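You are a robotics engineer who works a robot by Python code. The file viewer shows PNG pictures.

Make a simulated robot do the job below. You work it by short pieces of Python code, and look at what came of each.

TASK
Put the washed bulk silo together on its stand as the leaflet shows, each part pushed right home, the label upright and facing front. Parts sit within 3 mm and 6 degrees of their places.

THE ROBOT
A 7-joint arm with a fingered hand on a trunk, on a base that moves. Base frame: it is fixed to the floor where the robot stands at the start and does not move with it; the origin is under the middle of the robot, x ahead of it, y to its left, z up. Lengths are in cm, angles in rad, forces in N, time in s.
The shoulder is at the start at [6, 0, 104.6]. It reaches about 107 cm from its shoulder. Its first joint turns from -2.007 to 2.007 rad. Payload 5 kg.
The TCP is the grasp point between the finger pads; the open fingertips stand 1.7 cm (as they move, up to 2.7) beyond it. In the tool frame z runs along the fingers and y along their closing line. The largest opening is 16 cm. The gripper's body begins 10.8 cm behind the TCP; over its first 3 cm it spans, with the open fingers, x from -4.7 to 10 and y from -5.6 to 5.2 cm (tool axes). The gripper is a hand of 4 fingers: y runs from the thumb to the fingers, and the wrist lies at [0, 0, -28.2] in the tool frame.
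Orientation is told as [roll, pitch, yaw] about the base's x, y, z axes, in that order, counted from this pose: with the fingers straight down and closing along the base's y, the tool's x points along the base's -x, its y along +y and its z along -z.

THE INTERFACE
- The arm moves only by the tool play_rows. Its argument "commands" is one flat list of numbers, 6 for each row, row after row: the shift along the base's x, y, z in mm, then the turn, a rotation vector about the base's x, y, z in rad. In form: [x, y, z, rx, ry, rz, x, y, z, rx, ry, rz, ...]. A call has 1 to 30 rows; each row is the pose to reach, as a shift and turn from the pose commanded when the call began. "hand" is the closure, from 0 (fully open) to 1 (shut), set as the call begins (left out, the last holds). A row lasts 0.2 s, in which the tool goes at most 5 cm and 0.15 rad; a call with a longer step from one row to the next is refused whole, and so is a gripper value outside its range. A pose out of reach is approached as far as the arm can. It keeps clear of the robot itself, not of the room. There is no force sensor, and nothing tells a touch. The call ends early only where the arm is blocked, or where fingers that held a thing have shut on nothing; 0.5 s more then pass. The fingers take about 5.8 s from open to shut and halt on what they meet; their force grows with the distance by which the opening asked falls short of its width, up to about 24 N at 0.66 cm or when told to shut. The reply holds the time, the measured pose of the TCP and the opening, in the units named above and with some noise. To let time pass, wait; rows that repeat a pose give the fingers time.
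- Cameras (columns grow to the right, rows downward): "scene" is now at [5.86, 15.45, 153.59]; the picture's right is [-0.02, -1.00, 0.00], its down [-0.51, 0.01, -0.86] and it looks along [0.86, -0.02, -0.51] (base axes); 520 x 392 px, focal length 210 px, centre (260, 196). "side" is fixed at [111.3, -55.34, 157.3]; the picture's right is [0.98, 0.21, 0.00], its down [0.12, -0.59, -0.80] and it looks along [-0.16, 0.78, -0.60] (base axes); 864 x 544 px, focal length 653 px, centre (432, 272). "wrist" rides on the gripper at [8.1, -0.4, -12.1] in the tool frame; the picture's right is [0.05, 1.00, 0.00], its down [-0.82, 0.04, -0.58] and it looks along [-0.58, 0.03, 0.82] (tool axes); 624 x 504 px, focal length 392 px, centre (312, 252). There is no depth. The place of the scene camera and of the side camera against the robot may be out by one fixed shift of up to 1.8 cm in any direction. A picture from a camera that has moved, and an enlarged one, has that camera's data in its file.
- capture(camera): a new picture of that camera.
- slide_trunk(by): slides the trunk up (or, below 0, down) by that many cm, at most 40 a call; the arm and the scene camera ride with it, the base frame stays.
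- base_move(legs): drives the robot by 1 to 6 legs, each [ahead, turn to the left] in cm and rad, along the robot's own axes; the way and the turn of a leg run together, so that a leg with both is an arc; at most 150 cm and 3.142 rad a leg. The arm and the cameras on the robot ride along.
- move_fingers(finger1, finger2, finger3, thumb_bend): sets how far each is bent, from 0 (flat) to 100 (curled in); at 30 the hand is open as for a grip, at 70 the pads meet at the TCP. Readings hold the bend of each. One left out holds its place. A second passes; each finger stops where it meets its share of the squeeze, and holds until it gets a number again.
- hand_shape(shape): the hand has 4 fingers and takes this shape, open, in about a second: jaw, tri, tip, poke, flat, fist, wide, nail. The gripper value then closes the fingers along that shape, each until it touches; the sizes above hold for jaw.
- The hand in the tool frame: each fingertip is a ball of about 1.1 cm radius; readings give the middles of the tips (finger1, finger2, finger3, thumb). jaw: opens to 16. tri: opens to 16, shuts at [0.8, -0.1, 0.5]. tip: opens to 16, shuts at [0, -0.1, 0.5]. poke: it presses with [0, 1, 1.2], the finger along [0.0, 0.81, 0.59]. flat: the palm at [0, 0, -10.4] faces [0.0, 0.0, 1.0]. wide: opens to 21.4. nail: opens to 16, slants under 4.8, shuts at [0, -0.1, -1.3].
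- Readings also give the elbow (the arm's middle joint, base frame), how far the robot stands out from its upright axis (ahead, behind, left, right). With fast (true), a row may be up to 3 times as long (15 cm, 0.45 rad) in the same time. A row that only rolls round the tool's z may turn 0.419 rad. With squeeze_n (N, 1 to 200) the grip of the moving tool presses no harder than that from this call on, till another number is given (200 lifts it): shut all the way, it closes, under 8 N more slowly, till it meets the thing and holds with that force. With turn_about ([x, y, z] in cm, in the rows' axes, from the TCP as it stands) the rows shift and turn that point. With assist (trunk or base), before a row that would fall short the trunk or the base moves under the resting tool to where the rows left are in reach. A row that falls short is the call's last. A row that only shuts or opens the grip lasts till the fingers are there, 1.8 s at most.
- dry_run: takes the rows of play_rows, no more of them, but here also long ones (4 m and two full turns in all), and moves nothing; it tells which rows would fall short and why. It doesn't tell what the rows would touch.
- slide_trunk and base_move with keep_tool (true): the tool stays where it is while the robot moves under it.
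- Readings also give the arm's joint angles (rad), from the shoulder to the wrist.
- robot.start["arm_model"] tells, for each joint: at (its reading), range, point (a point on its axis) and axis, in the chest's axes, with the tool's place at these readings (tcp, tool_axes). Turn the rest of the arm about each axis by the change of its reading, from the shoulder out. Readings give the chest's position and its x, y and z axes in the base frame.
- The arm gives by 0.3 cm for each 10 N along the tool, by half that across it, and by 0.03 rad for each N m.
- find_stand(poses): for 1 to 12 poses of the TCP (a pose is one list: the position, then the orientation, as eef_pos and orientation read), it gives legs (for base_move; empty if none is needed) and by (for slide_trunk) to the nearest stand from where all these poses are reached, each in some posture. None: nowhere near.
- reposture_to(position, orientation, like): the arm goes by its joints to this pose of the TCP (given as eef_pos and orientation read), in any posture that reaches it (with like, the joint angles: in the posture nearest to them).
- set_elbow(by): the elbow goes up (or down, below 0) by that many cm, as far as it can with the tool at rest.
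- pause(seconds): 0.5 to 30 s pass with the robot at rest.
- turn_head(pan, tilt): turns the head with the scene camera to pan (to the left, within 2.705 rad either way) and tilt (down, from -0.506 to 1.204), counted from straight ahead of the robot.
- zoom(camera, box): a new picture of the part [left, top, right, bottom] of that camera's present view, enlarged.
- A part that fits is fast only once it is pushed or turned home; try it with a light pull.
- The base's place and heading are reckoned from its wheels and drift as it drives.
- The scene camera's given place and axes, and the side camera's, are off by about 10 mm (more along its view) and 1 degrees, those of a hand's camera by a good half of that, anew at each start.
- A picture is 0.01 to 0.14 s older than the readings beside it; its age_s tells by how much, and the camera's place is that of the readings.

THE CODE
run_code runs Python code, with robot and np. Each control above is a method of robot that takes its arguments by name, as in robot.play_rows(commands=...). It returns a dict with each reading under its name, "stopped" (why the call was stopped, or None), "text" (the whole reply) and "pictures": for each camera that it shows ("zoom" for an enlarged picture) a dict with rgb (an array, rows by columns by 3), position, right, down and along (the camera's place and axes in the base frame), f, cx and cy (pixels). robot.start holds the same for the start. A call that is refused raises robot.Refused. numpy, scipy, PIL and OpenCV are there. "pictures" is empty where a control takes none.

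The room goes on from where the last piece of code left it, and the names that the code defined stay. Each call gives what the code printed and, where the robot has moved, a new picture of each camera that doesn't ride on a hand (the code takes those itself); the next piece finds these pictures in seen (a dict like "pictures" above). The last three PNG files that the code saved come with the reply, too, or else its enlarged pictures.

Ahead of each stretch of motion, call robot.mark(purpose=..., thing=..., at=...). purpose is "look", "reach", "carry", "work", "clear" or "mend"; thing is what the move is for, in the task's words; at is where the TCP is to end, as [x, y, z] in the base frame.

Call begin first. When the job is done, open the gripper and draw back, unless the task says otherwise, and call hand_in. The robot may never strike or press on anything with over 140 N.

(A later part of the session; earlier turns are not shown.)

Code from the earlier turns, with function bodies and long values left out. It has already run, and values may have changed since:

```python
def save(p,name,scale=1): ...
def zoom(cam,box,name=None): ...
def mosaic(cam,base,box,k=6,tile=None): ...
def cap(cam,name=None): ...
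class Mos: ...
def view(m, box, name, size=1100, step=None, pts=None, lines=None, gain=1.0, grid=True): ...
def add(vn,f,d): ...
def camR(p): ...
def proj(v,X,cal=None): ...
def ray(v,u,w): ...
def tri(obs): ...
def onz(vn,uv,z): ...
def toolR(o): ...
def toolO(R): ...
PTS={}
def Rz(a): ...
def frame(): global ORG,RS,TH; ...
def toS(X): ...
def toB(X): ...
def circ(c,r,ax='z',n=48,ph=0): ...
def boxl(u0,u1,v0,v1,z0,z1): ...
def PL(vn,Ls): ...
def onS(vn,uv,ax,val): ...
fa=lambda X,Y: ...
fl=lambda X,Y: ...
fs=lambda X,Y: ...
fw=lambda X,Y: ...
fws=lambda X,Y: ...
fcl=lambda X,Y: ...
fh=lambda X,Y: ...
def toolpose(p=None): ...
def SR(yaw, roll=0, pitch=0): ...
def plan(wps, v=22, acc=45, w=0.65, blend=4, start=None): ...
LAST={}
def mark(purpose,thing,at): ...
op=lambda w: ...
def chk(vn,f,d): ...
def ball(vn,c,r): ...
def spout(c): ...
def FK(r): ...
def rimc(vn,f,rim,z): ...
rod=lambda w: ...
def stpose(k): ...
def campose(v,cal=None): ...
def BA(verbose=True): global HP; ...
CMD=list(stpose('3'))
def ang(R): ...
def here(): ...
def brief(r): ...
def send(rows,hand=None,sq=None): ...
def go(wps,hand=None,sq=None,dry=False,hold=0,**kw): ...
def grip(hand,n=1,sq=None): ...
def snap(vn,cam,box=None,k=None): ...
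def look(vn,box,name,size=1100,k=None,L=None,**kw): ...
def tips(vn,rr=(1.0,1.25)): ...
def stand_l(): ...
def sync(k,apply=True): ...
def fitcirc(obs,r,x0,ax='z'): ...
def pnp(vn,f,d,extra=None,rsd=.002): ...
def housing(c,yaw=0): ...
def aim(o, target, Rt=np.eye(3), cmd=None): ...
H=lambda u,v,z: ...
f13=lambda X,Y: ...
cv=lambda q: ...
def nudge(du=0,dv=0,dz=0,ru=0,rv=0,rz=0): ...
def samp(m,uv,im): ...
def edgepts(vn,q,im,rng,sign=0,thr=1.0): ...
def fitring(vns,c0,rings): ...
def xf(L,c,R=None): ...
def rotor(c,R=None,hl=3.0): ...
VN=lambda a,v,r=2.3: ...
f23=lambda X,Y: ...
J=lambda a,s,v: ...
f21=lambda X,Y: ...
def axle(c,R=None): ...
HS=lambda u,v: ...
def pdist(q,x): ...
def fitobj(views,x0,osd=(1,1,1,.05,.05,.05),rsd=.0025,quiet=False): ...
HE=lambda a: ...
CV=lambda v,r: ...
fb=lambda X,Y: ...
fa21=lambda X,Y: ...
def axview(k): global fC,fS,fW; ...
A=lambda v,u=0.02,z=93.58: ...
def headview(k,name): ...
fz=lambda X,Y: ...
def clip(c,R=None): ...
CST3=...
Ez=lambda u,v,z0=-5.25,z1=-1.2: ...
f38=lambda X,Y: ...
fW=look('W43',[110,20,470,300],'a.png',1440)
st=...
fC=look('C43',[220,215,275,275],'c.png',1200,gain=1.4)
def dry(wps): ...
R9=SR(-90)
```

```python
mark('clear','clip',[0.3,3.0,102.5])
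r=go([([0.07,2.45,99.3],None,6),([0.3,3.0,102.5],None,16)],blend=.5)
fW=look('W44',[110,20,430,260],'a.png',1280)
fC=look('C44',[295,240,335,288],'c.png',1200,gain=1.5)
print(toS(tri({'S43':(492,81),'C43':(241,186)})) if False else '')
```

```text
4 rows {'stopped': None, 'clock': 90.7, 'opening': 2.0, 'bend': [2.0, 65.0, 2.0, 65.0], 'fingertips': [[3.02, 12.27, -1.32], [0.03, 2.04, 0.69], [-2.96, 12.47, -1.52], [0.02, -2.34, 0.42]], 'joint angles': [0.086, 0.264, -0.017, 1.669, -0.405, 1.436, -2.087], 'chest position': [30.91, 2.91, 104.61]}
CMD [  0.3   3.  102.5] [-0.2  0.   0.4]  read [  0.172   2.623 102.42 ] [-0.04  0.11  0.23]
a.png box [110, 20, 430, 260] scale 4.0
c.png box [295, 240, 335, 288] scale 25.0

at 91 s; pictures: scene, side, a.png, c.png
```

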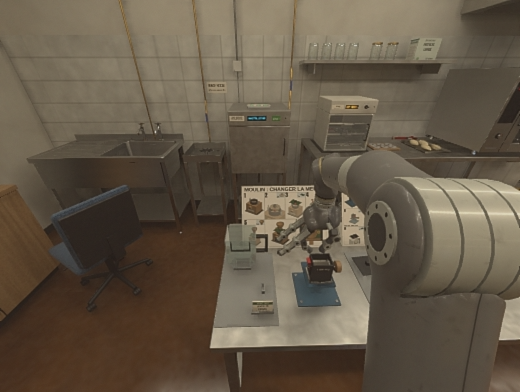

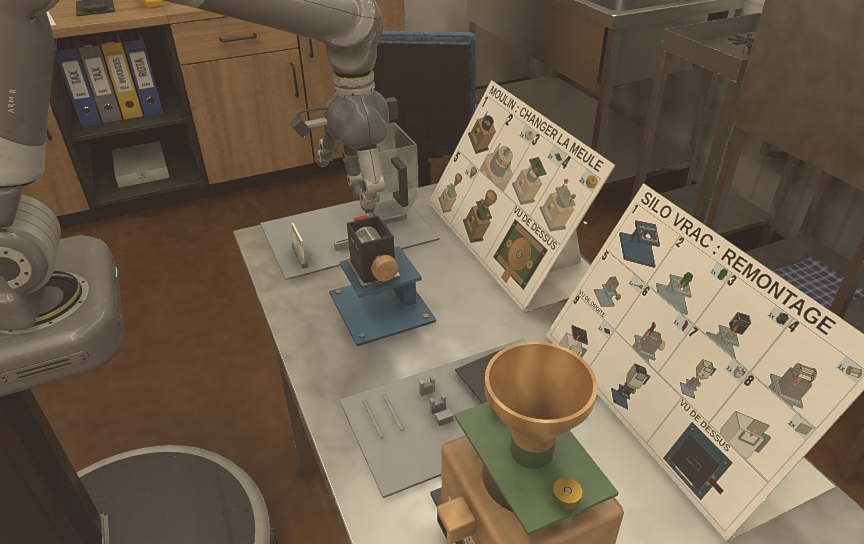

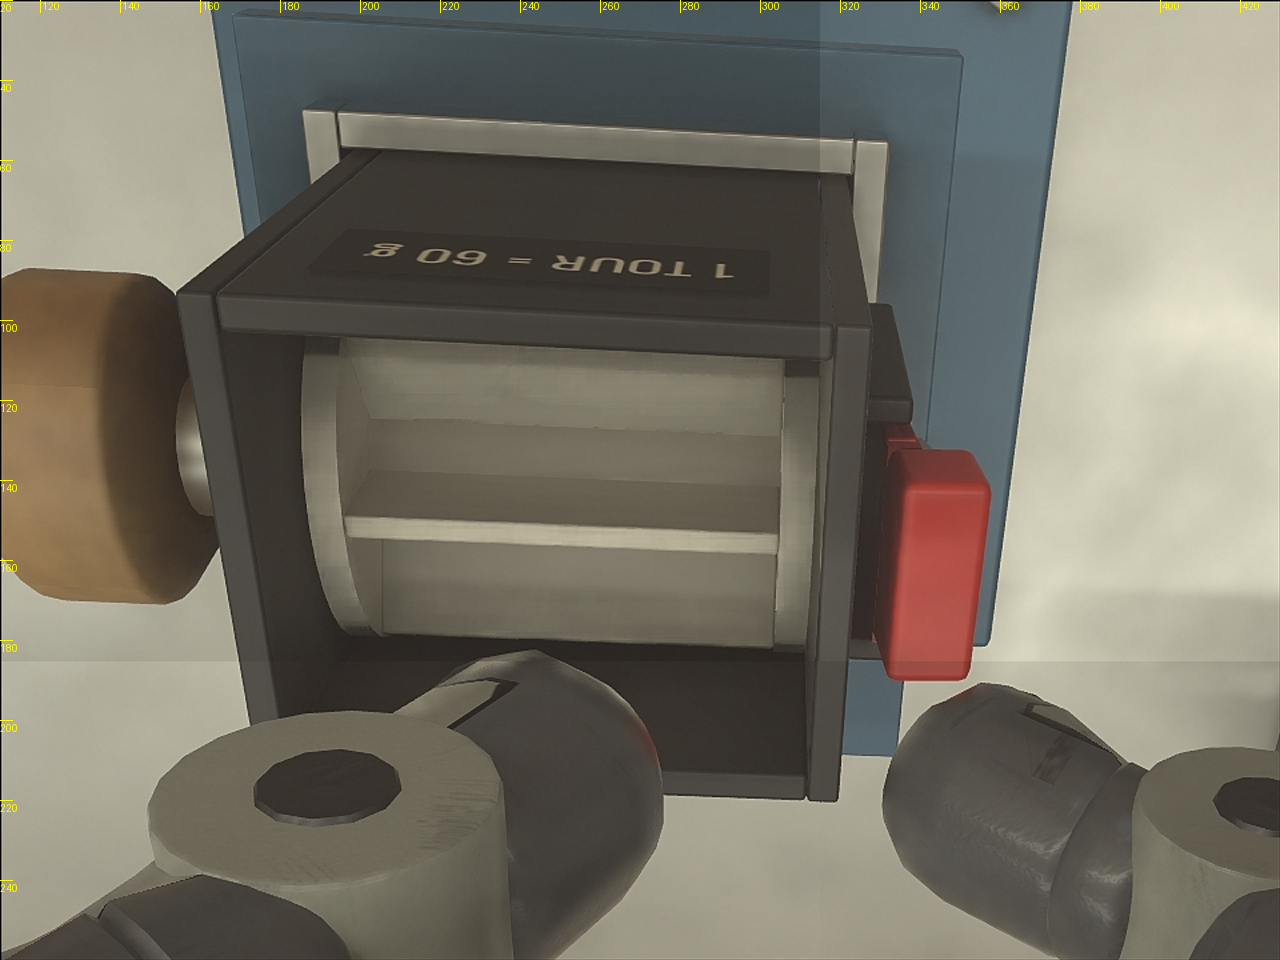

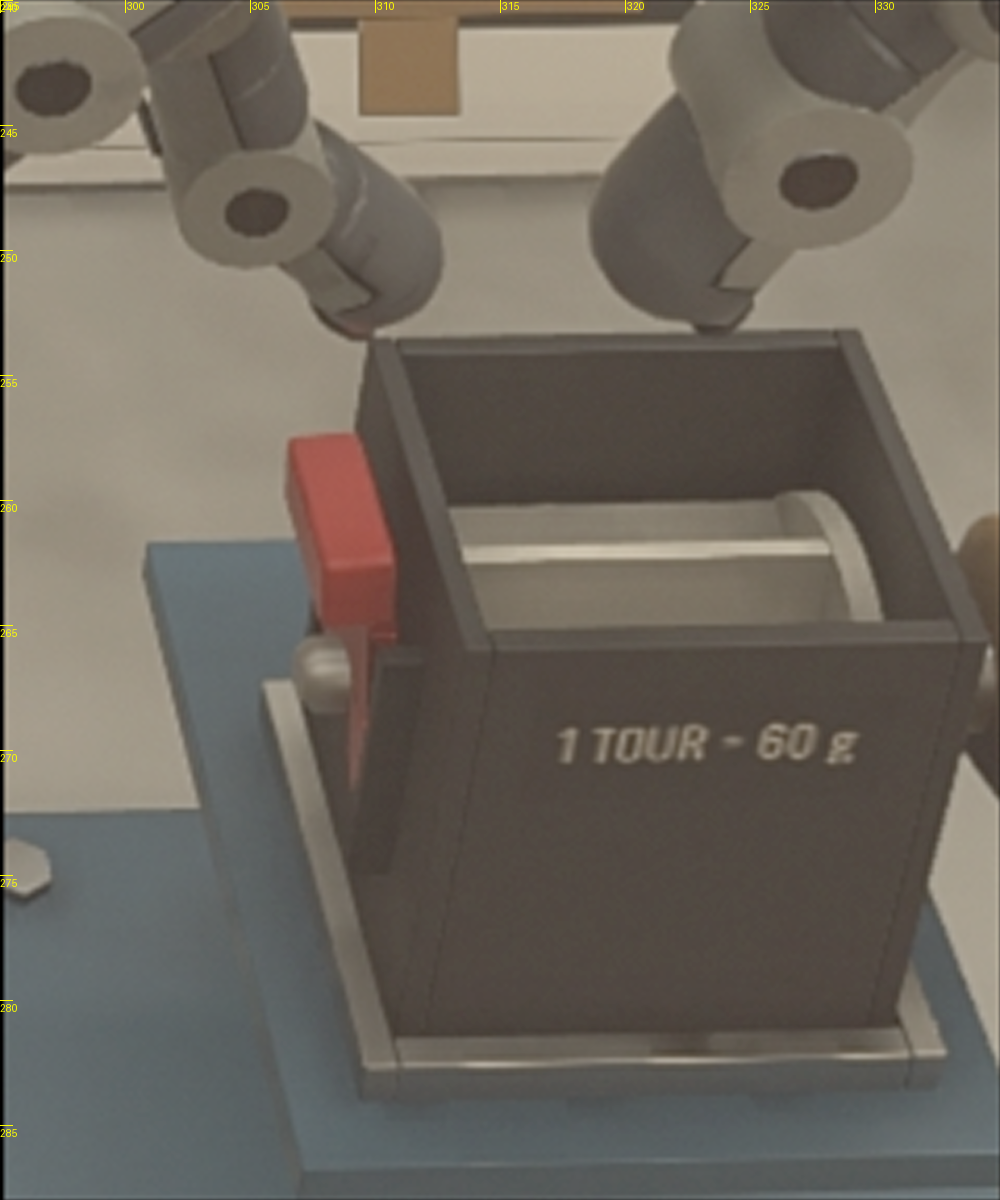

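```python
st={'tFR':(233,15),'tFL':(964,56),'fFR':(303,109),'fFL':(889,142),HS(-1,-1):(177,292),HS(-1,1):(872,326),HS(1,1):(838,801)}
o=fitobj([('W44',fW,st,{(-1.2,-.2,0):(901,483),(-1.2,.8,0):(992,485),(1.2,-.2,0):(884,679),(1.2,.8,0):(970,681),(-1.2,.8,-1.2):(974,451)}),
 ('C44',fC,CST3,{(-1.2,-.2,0):(393,558),(-1.2,.8,0):(322,562),(1.2,-.2,0):(357,433),(1.2,.8,0):(289,438),(-1.2,.8,-1.2):(323,628)})],[0,3.95,97.2],osd=(1,1,1,.2,.05,.05))
fW2=view(snap('W44','wrist',[305,85,375,200],None),[305,85,375,200],'b.png',1200,gain=1.6)
fC2=look('C44',[303,252,318,278],'c.png',1200,gain=2.0)
fS=look('S44',[345,205,375,235],'a.png',900,gain=1.5)
print(toS(tri([('S44',492,81),('C44',241,186)])), onS('S44',(428,203),2,80.1))
```

```text
W44 [-0.1, 0.0, -0.0, -0.1, 0.0, 0.1, -0.1, 0.1, -0.1, -0.2, 0.1, 0.0, -0.0, 0.0, 0.5, 0.3, -0.2, 0.3, 0.5, -0.1, -0.5, -0.4, 0.0, -0.1]
C44 [0.1, 0.1, 0.0, -0.1, 0.1, -0.1, -0.1, 0.0, -0.1, -0.0, -0.1, 0.0, -0.0, 0.1, -0.1, -0.0, 0.2, 0.1, 0.1, 0.2, 0.0, -0.1, -0.1, -0.1, -0.1, -0.1]
object [ 0.025  4.271 97.229] rot U,V,z deg [-3.61 -0.04  0.04] sd [0.024 0.013 0.048] [0.87 0.7  0.44]
true [  0.194   2.738 102.426] [-0.05  0.01  0.22] cmd then [  0.3   3.  102.5] [-0.2  0.   0.4]
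b.png box [305, 85, 375, 200] scale 10.434782608695652
c.png box [303, 252, 318, 278] scale 46.15384615384615
a.png box [345, 205, 375, 235] scale 30.0
[ 39.08807357  30.07360361 106.32423697] [23.74 30.1  80.1 ]
at 91 s; pictures: b.png, c.png, a.png
```

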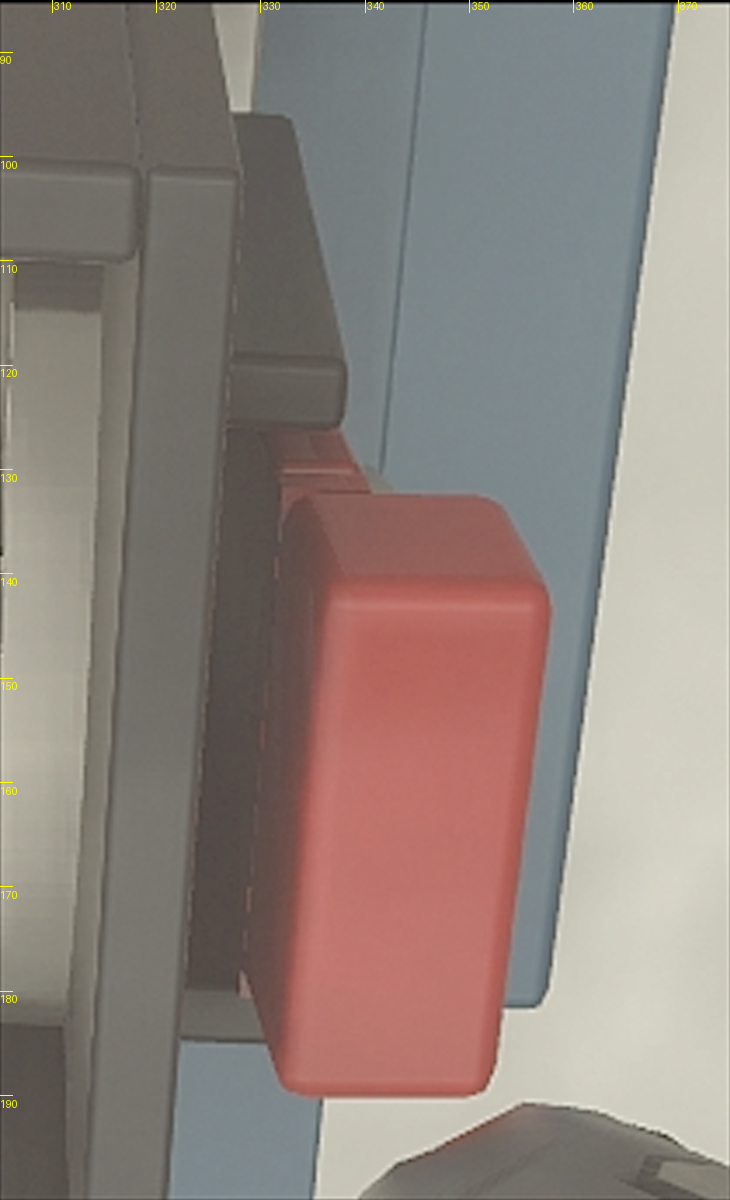

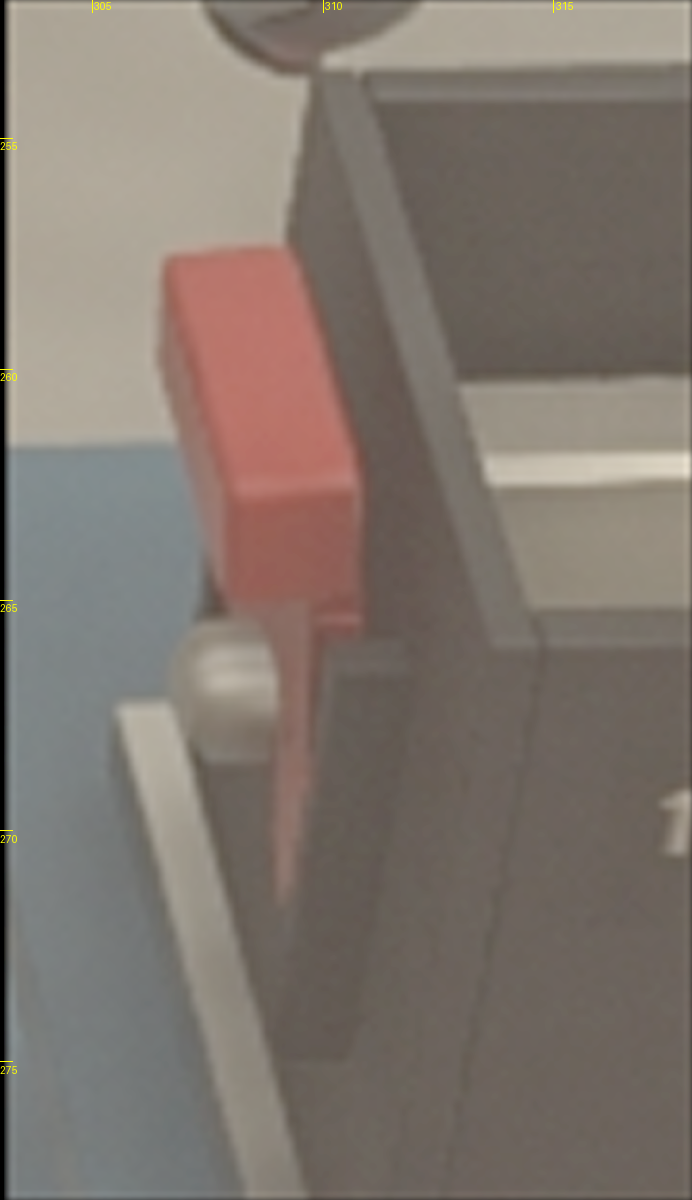

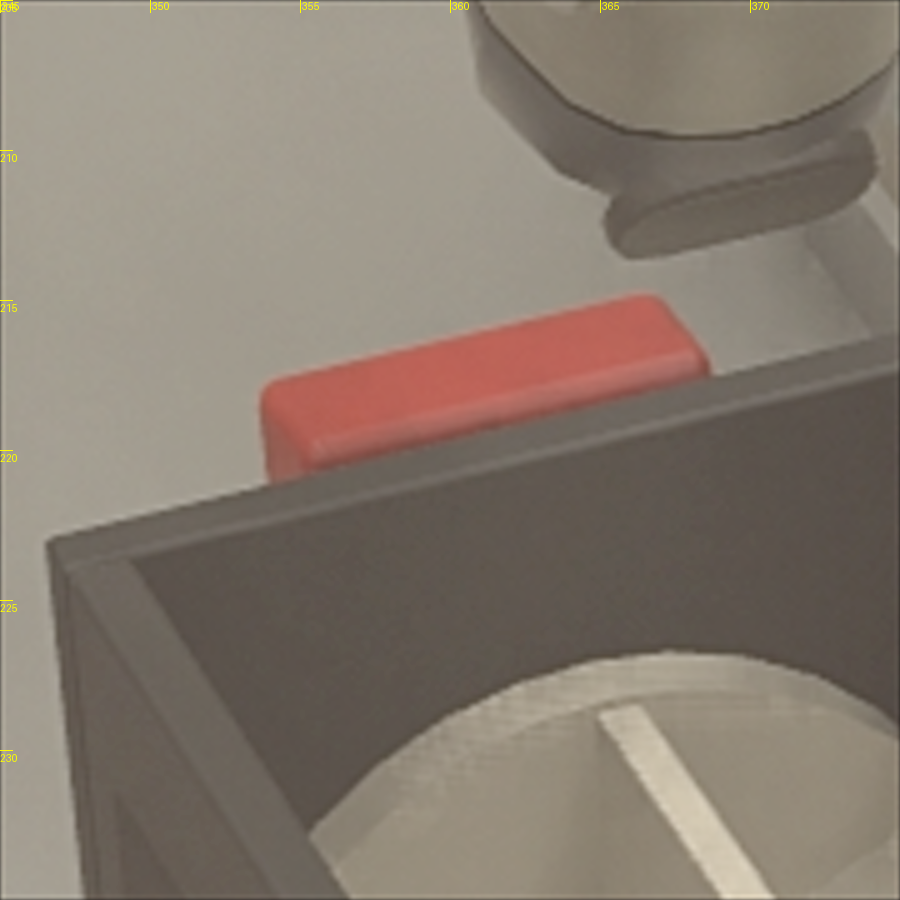

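```python
mark('mend','clip',[0.03,4.12,98.3])
r=go([([0.1,4.12,100.3],None,10),([0.03,4.12,98.3],None,6)],hand=op(3.0),blend=.8)
fW=look('W45',[60,20,420,300],'a.png',1440)
fC=look('C45',[295,240,335,288],'c.png',1200,gain=1.5)
```

```text
4 rows {'stopped': None, 'clock': 91.9, 'opening': 2.94, 'bend': [2.0, 63.0, 2.0, 62.0], 'fingertips': [[3.02, 12.27, -1.32], [0.04, 2.46, 0.7], [-2.96, 12.47, -1.52], [-0.05, -2.76, 0.4]], 'joint angles': [0.072, 0.291, -0.007, 1.742, -0.363, 1.312, -2.019], 'chest position': [30.91, 2.9, 104.62]}
CMD [ 0.03  4.12 98.3 ] [-0.2  0.   0.4]  read [ 0.198  3.924 98.24 ] [-0.04  0.17  0.34]
a.png box [60, 20, 420, 300] scale 4.0
c.png box [295, 240, 335, 288] scale 25.0
at 92 s; pictures: scene, side, a.png, c.png
```

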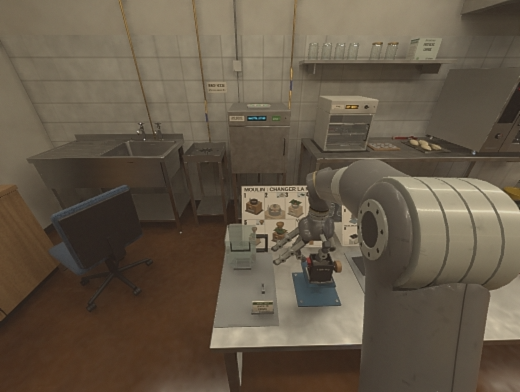

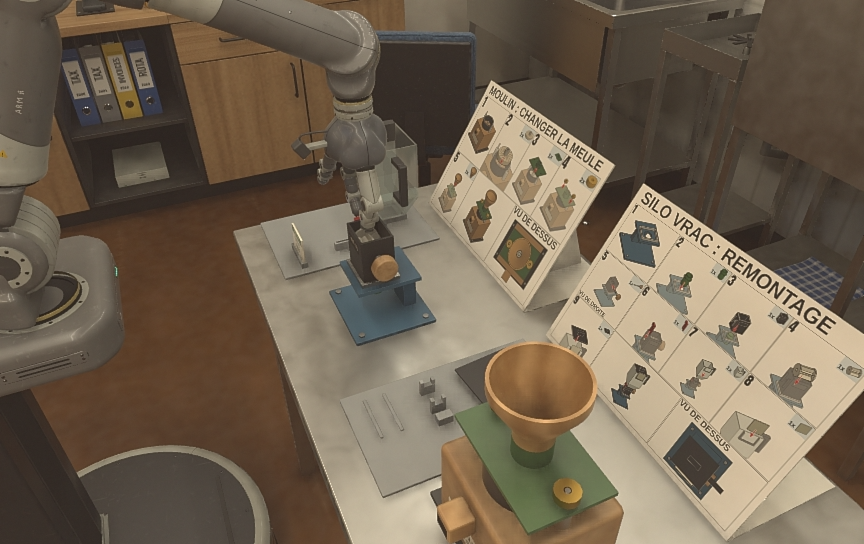

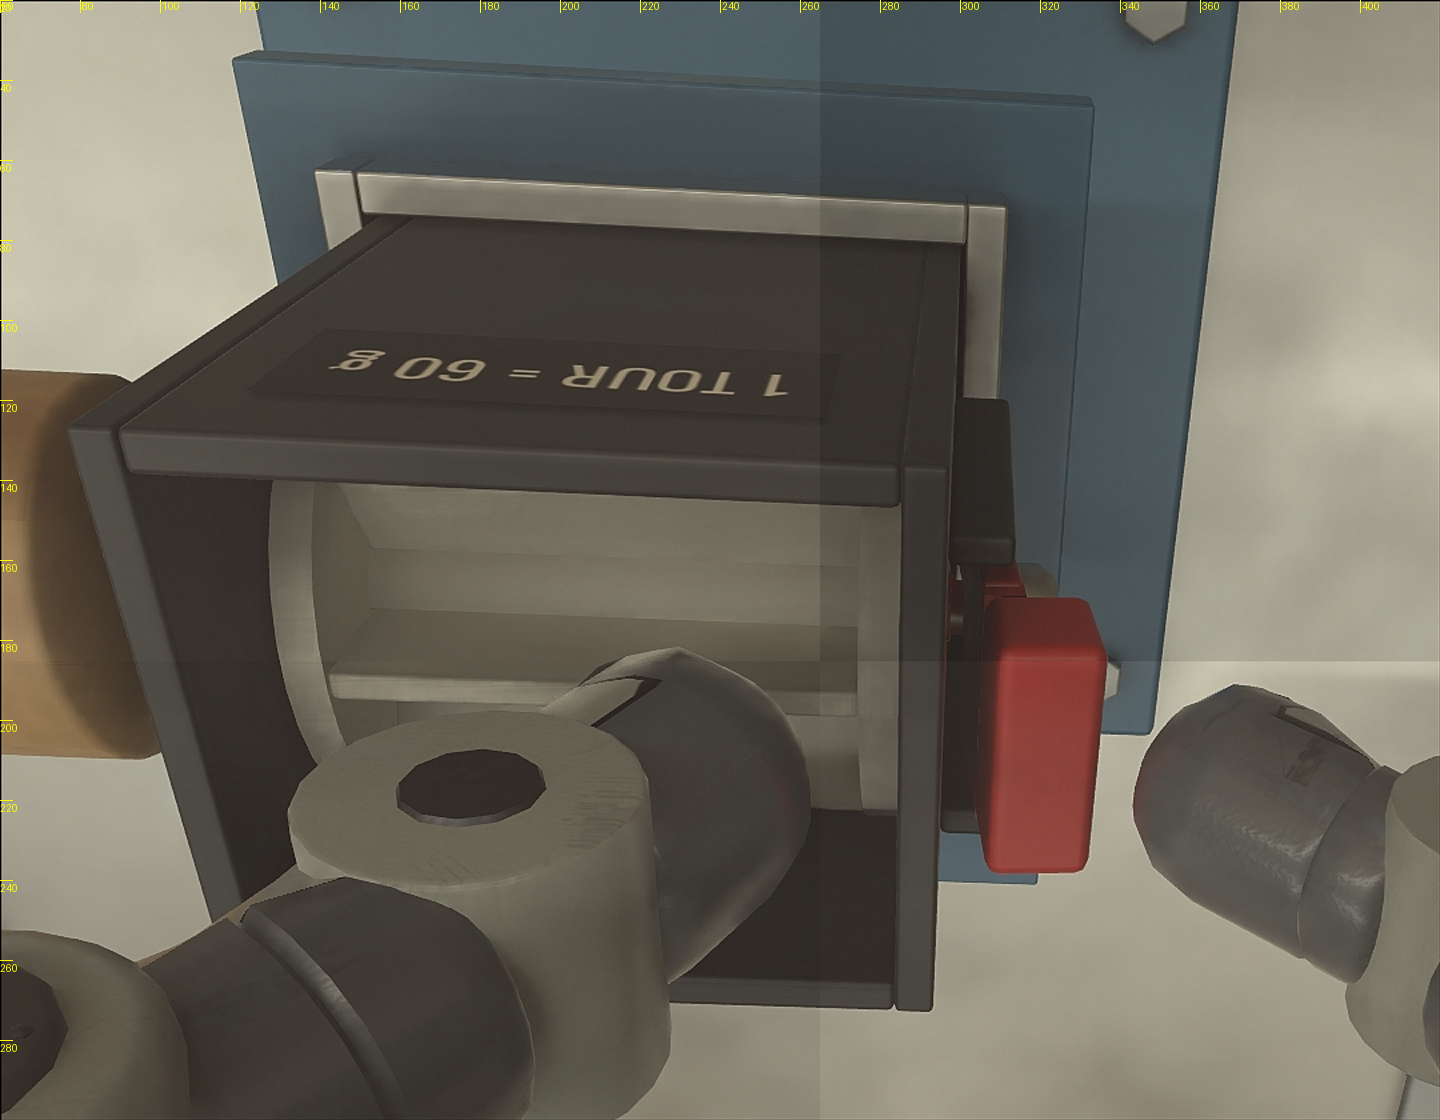

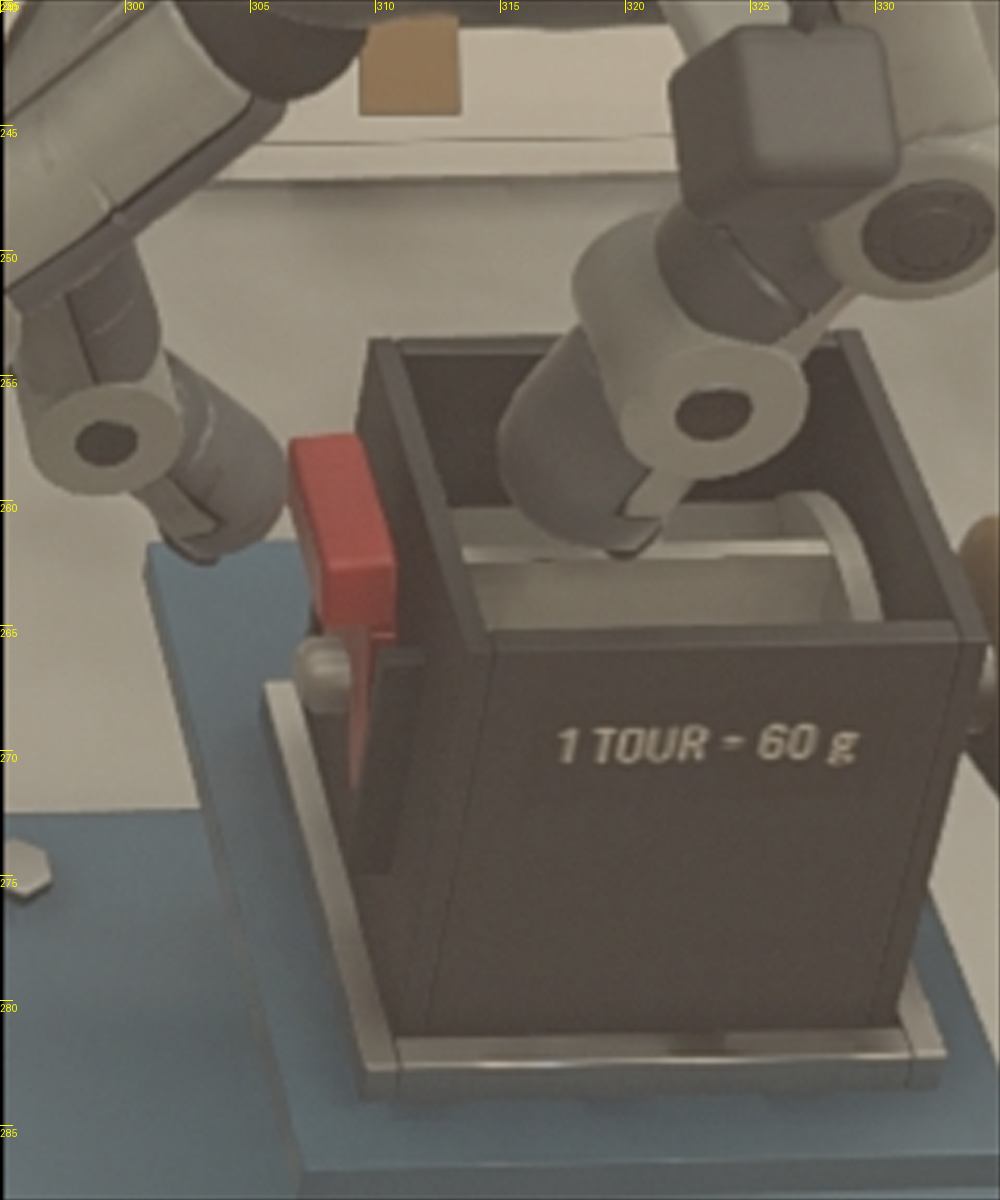

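```python
mark('mend','clip',[0.03,3.3,98.2])
r=send([nudge(dv=-.3,dz=-.1),nudge(dv=-.5,dz=-.1),nudge(dv=-.68,dz=-.1),nudge(dv=-.82,dz=-.1)])
fW=look('W46',[60,20,420,300],'a.png',1440)
fC=look('C46',[295,240,335,288],'c.png',1200,gain=1.5)
```

```text
4 rows {'stopped': None, 'clock': 93.0, 'opening': 2.94, 'bend': [2.0, 62.0, 2.0, 62.0], 'fingertips': [[3.02, 12.27, -1.32], [0.04, 2.46, 0.7], [-2.96, 12.47, -1.52], [-0.05, -2.76, 0.4]], 'joint angles': [0.084, 0.291, -0.01, 1.745, -0.36, 1.307, -2.033], 'chest position': [30.92, 2.9, 104.62]}
CMD [ 0.03  3.3  98.2 ] [-0.2  0.   0.4]  read [-0.055  3.095 98.15 ] [-0.04  0.17  0.34]
a.png box [60, 20, 420, 300] scale 4.0
c.png box [295, 240, 335, 288] scale 25.0
at 93 s; pictures: scene, side, a.png, c.png
```

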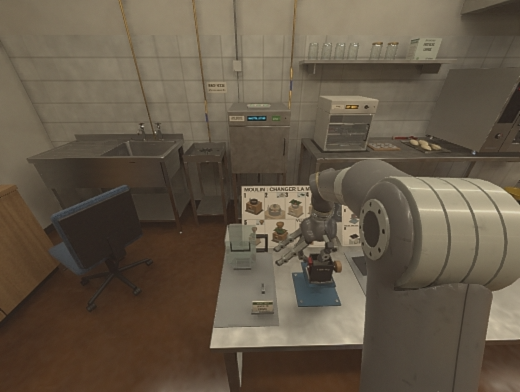

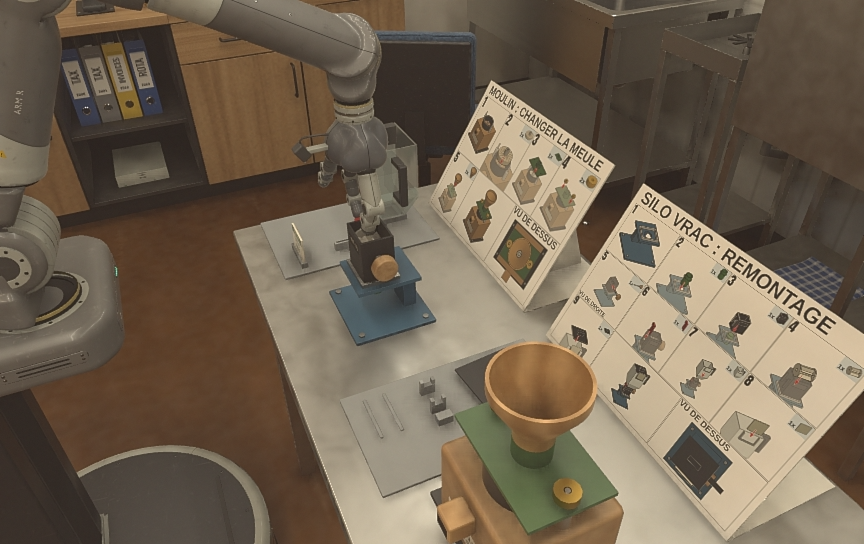

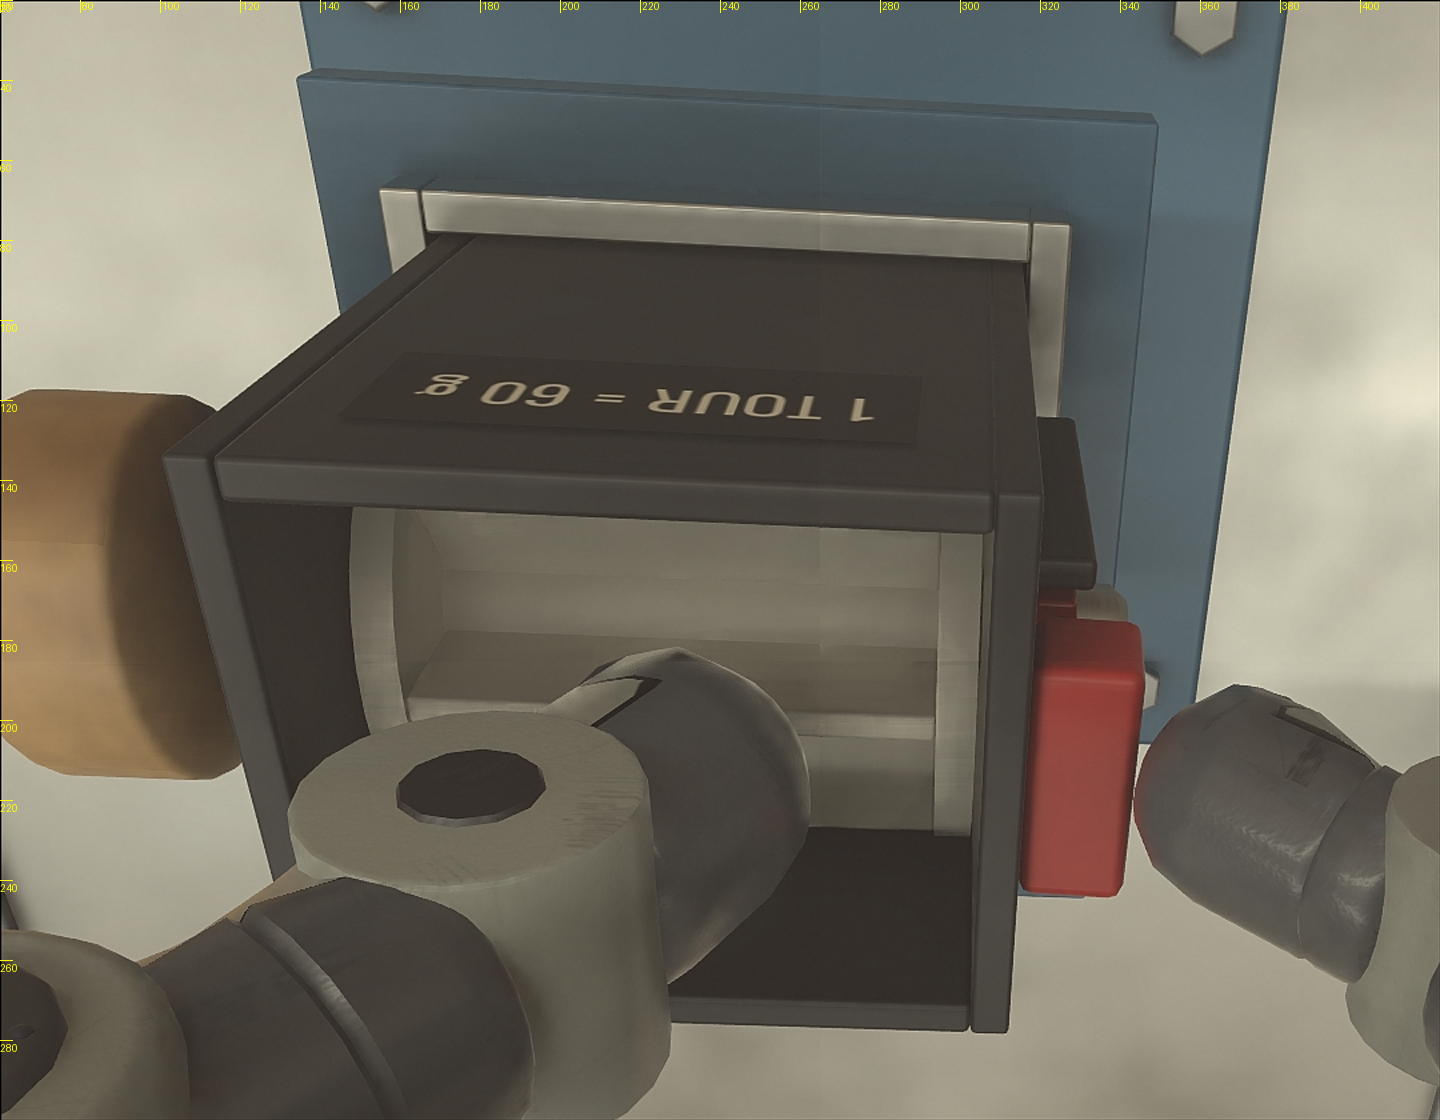

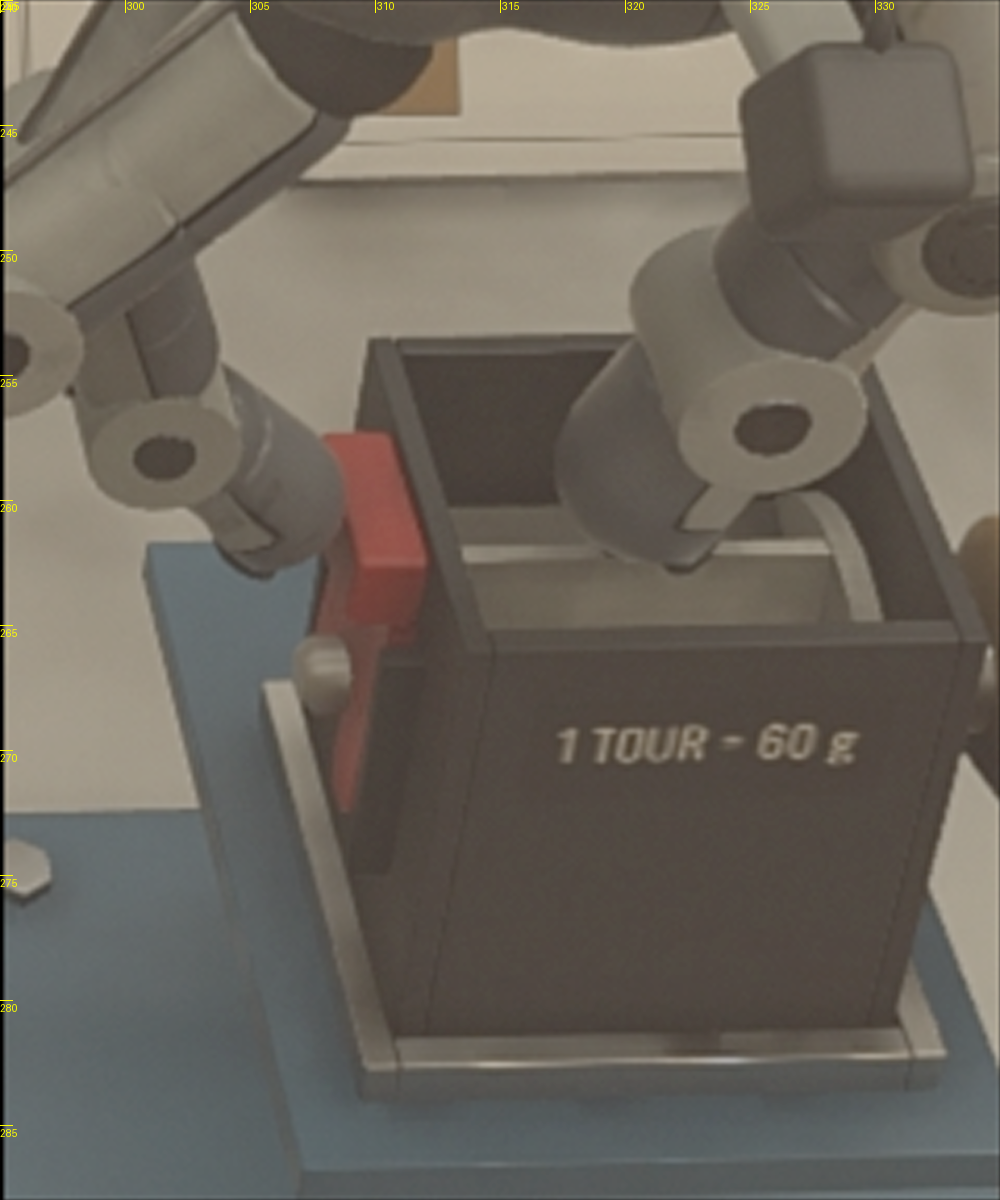

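```python
mark('clear','clip',[0.1,4.3,102.3])
r=send([nudge(dv=.1),nudge(dv=.2),nudge(dv=.3),nudge(dv=.45,dz=.1),nudge(dv=.65,dz=.7),nudge(dv=.85,dz=2.3),nudge(dv=1.0,dz=4.1)])
fW=look('W47',[70,20,390,260],'a.png',1280)
fC=look('C47',[295,240,335,288],'c.png',1200,gain=1.5)
```

```text
7 rows {'stopped': None, 'clock': 94.9, 'opening': 2.94, 'bend': [2.0, 62.0, 2.0, 62.0], 'fingertips': [[3.02, 12.27, -1.32], [0.04, 2.46, 0.7], [-2.96, 12.47, -1.52], [-0.05, -2.76, 0.4]], 'joint angles': [0.072, 0.258, -0.003, 1.681, -0.407, 1.429, -2.058], 'chest position': [30.93, 2.91, 104.61]}
CMD [  0.03   4.3  102.3 ] [-0.2  0.   0.4]  read [  0.116   4.119 102.22 ] [-0.04  0.11  0.34]
a.png box [70, 20, 390, 260] scale 4.0
c.png box [295, 240, 335, 288] scale 25.0
at 95 s; pictures: scene, side, a.png, c.png
```

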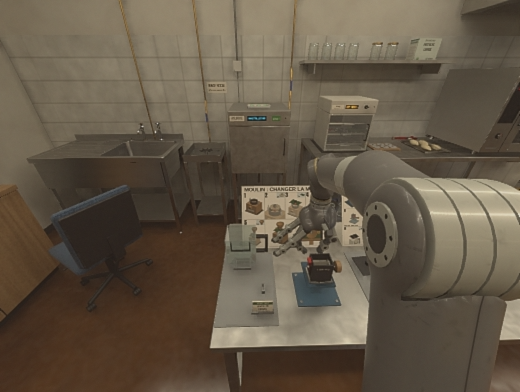

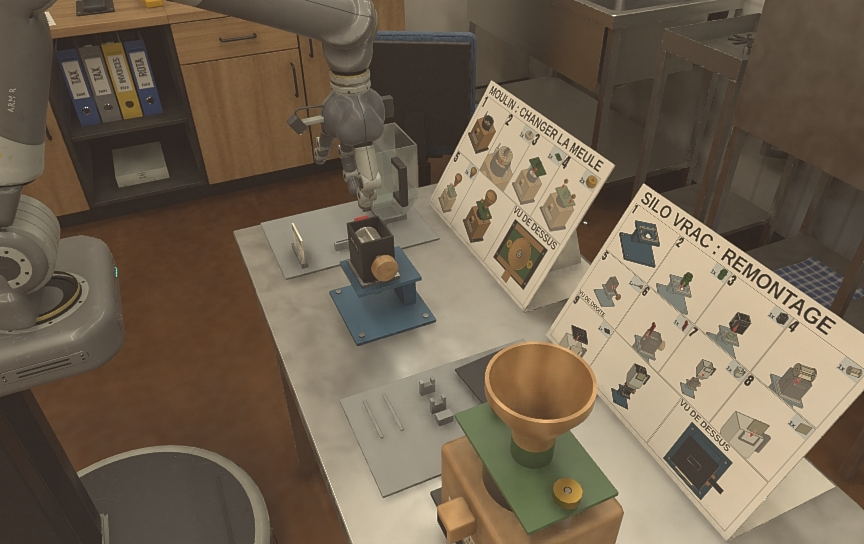

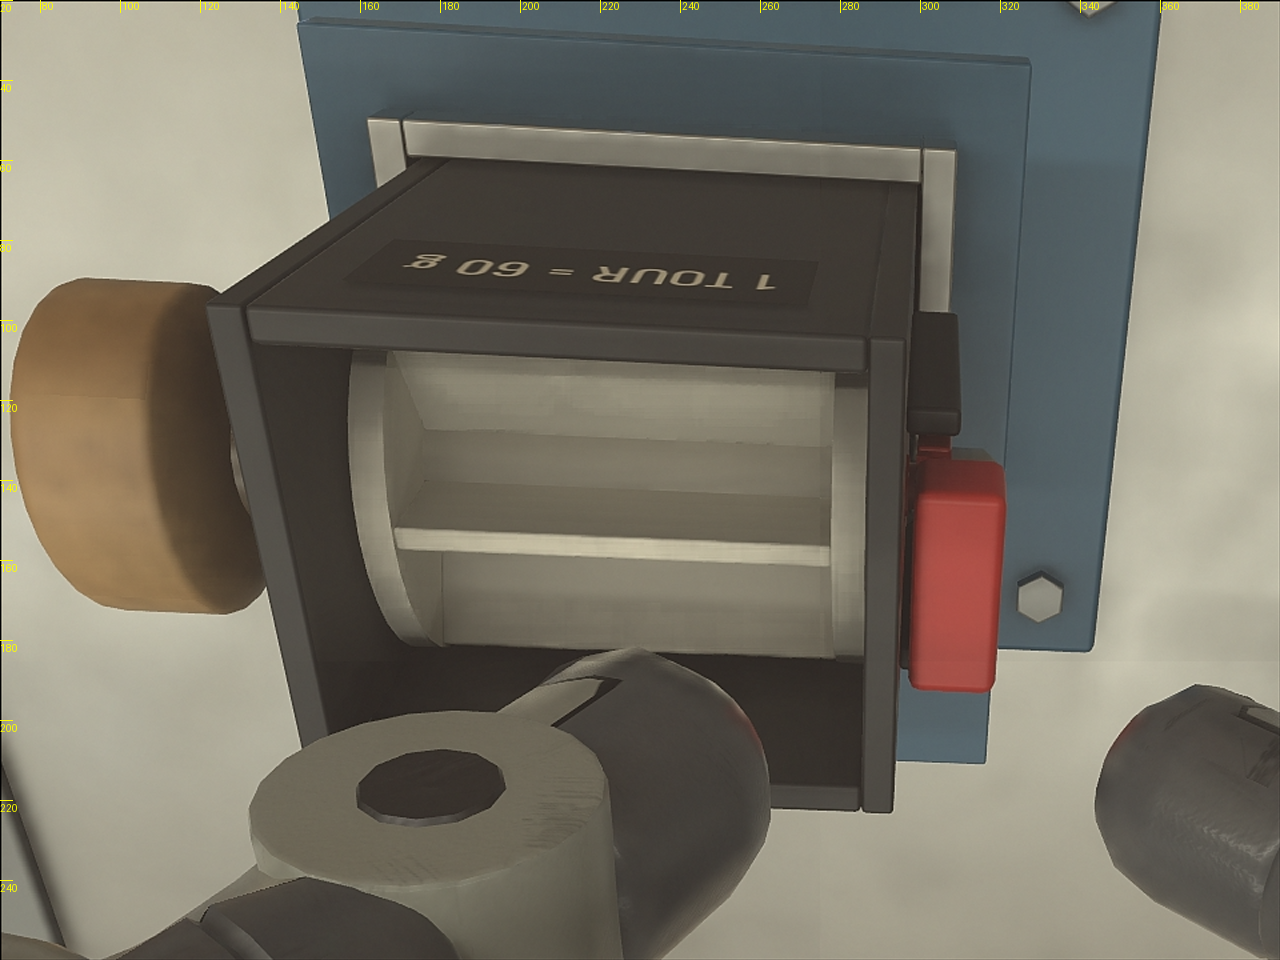

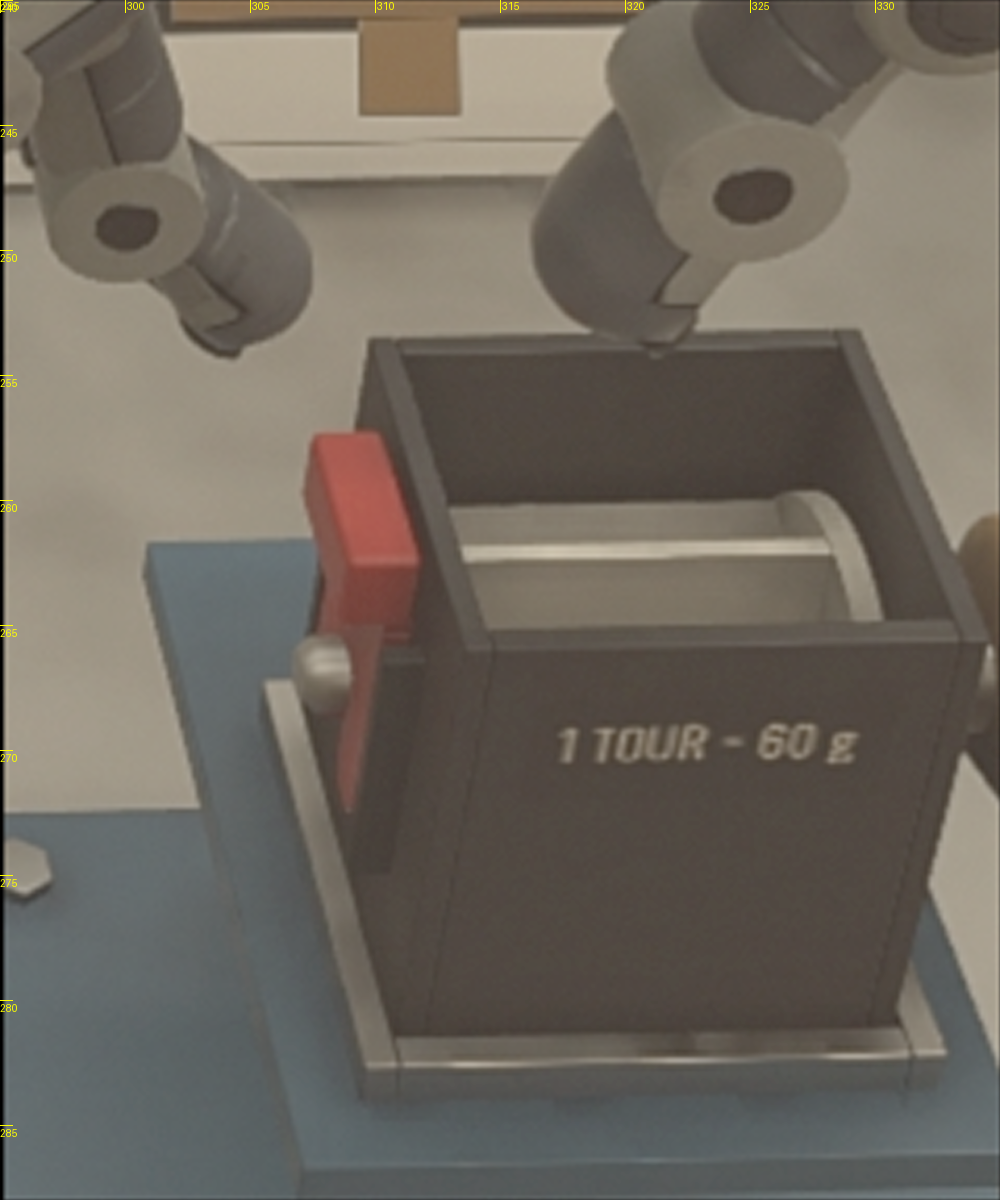

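```python
mark('reach','hopper',[13.6,28.9,97.5])
r=go([([13.6,28.9,103.0],R9)],hand=0,w=.7)
r=robot.hand_shape(shape='jaw'); LAST['r']=r; print(r['text'])
fW=look('W48',[0,0,624,504],'a.png',1248)
fS=look('S48',[340,100,440,235],'b.png',1250,gain=1.4)
fC=look('C48',[215,195,275,275],'c.png',1200,gain=1.4)
```

```text
14 rows {'stopped': None, 'clock': 98.5, 'opening': 15.92, 'bend': [2.0, 30.0, 2.0, 30.0], 'fingertips': [[3.02, 12.27, -1.32], [0.0, 9.09, 0.56], [-2.96, 12.47, -1.52], [-0.02, -9.21, 0.37]], 'joint angles': [-0.415, 0.738, -0.211, 0.929, -0.419, 1.791, -0.314], 'chest position': [30.91, 2.92, 104.64]}
CMD [ 13.6  28.9 103. ] [-90.  -0.   0.]  read [ 13.557  28.811 102.95 ] [-89.71  -0.06  -0.11]
clock: 99.4
eef_pos: [76.31, 61.51, 102.96]
orientation: [0.002, -0.001, -0.941]
opening: 16.0
shape: jaw
bend: [27.0, 30.0, 29.0, 26.0]
fingertips: [[3.01, 9.09, 0.77], [0.0, 9.09, 0.56], [-2.97, 9.19, 0.62], [0.03, -9.3, 0.35]]
joint angles: [-0.415, 0.738, -0.211, 0.929, -0.419, 1.791, -0.314]
elbow: [51.22, 30.91, 130.5]
trunk travel left (down, up): [-65.5, 33.5]
robot x, y, heading: [31.27, 3.12, 0.622]
stands out: [81.6, 30.2, 34.5, 34.5]
chest position: [30.91, 2.92, 104.64]
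chest axes: [[0.811, 0.585, -0.0001], [-0.585, 0.811, -0.0001], [0.0, 0.0002, 1.0]]
head pan, tilt: [-0.019, 0.538]
a.png box [0, 0, 624, 504] scale 2.0
b.png box [340, 100, 440, 235] scale 9.25925925925926
c.png box [215, 195, 275, 275] scale 15.0
at 99 s; pictures: scene, side, a.png, b.png, c.png
```

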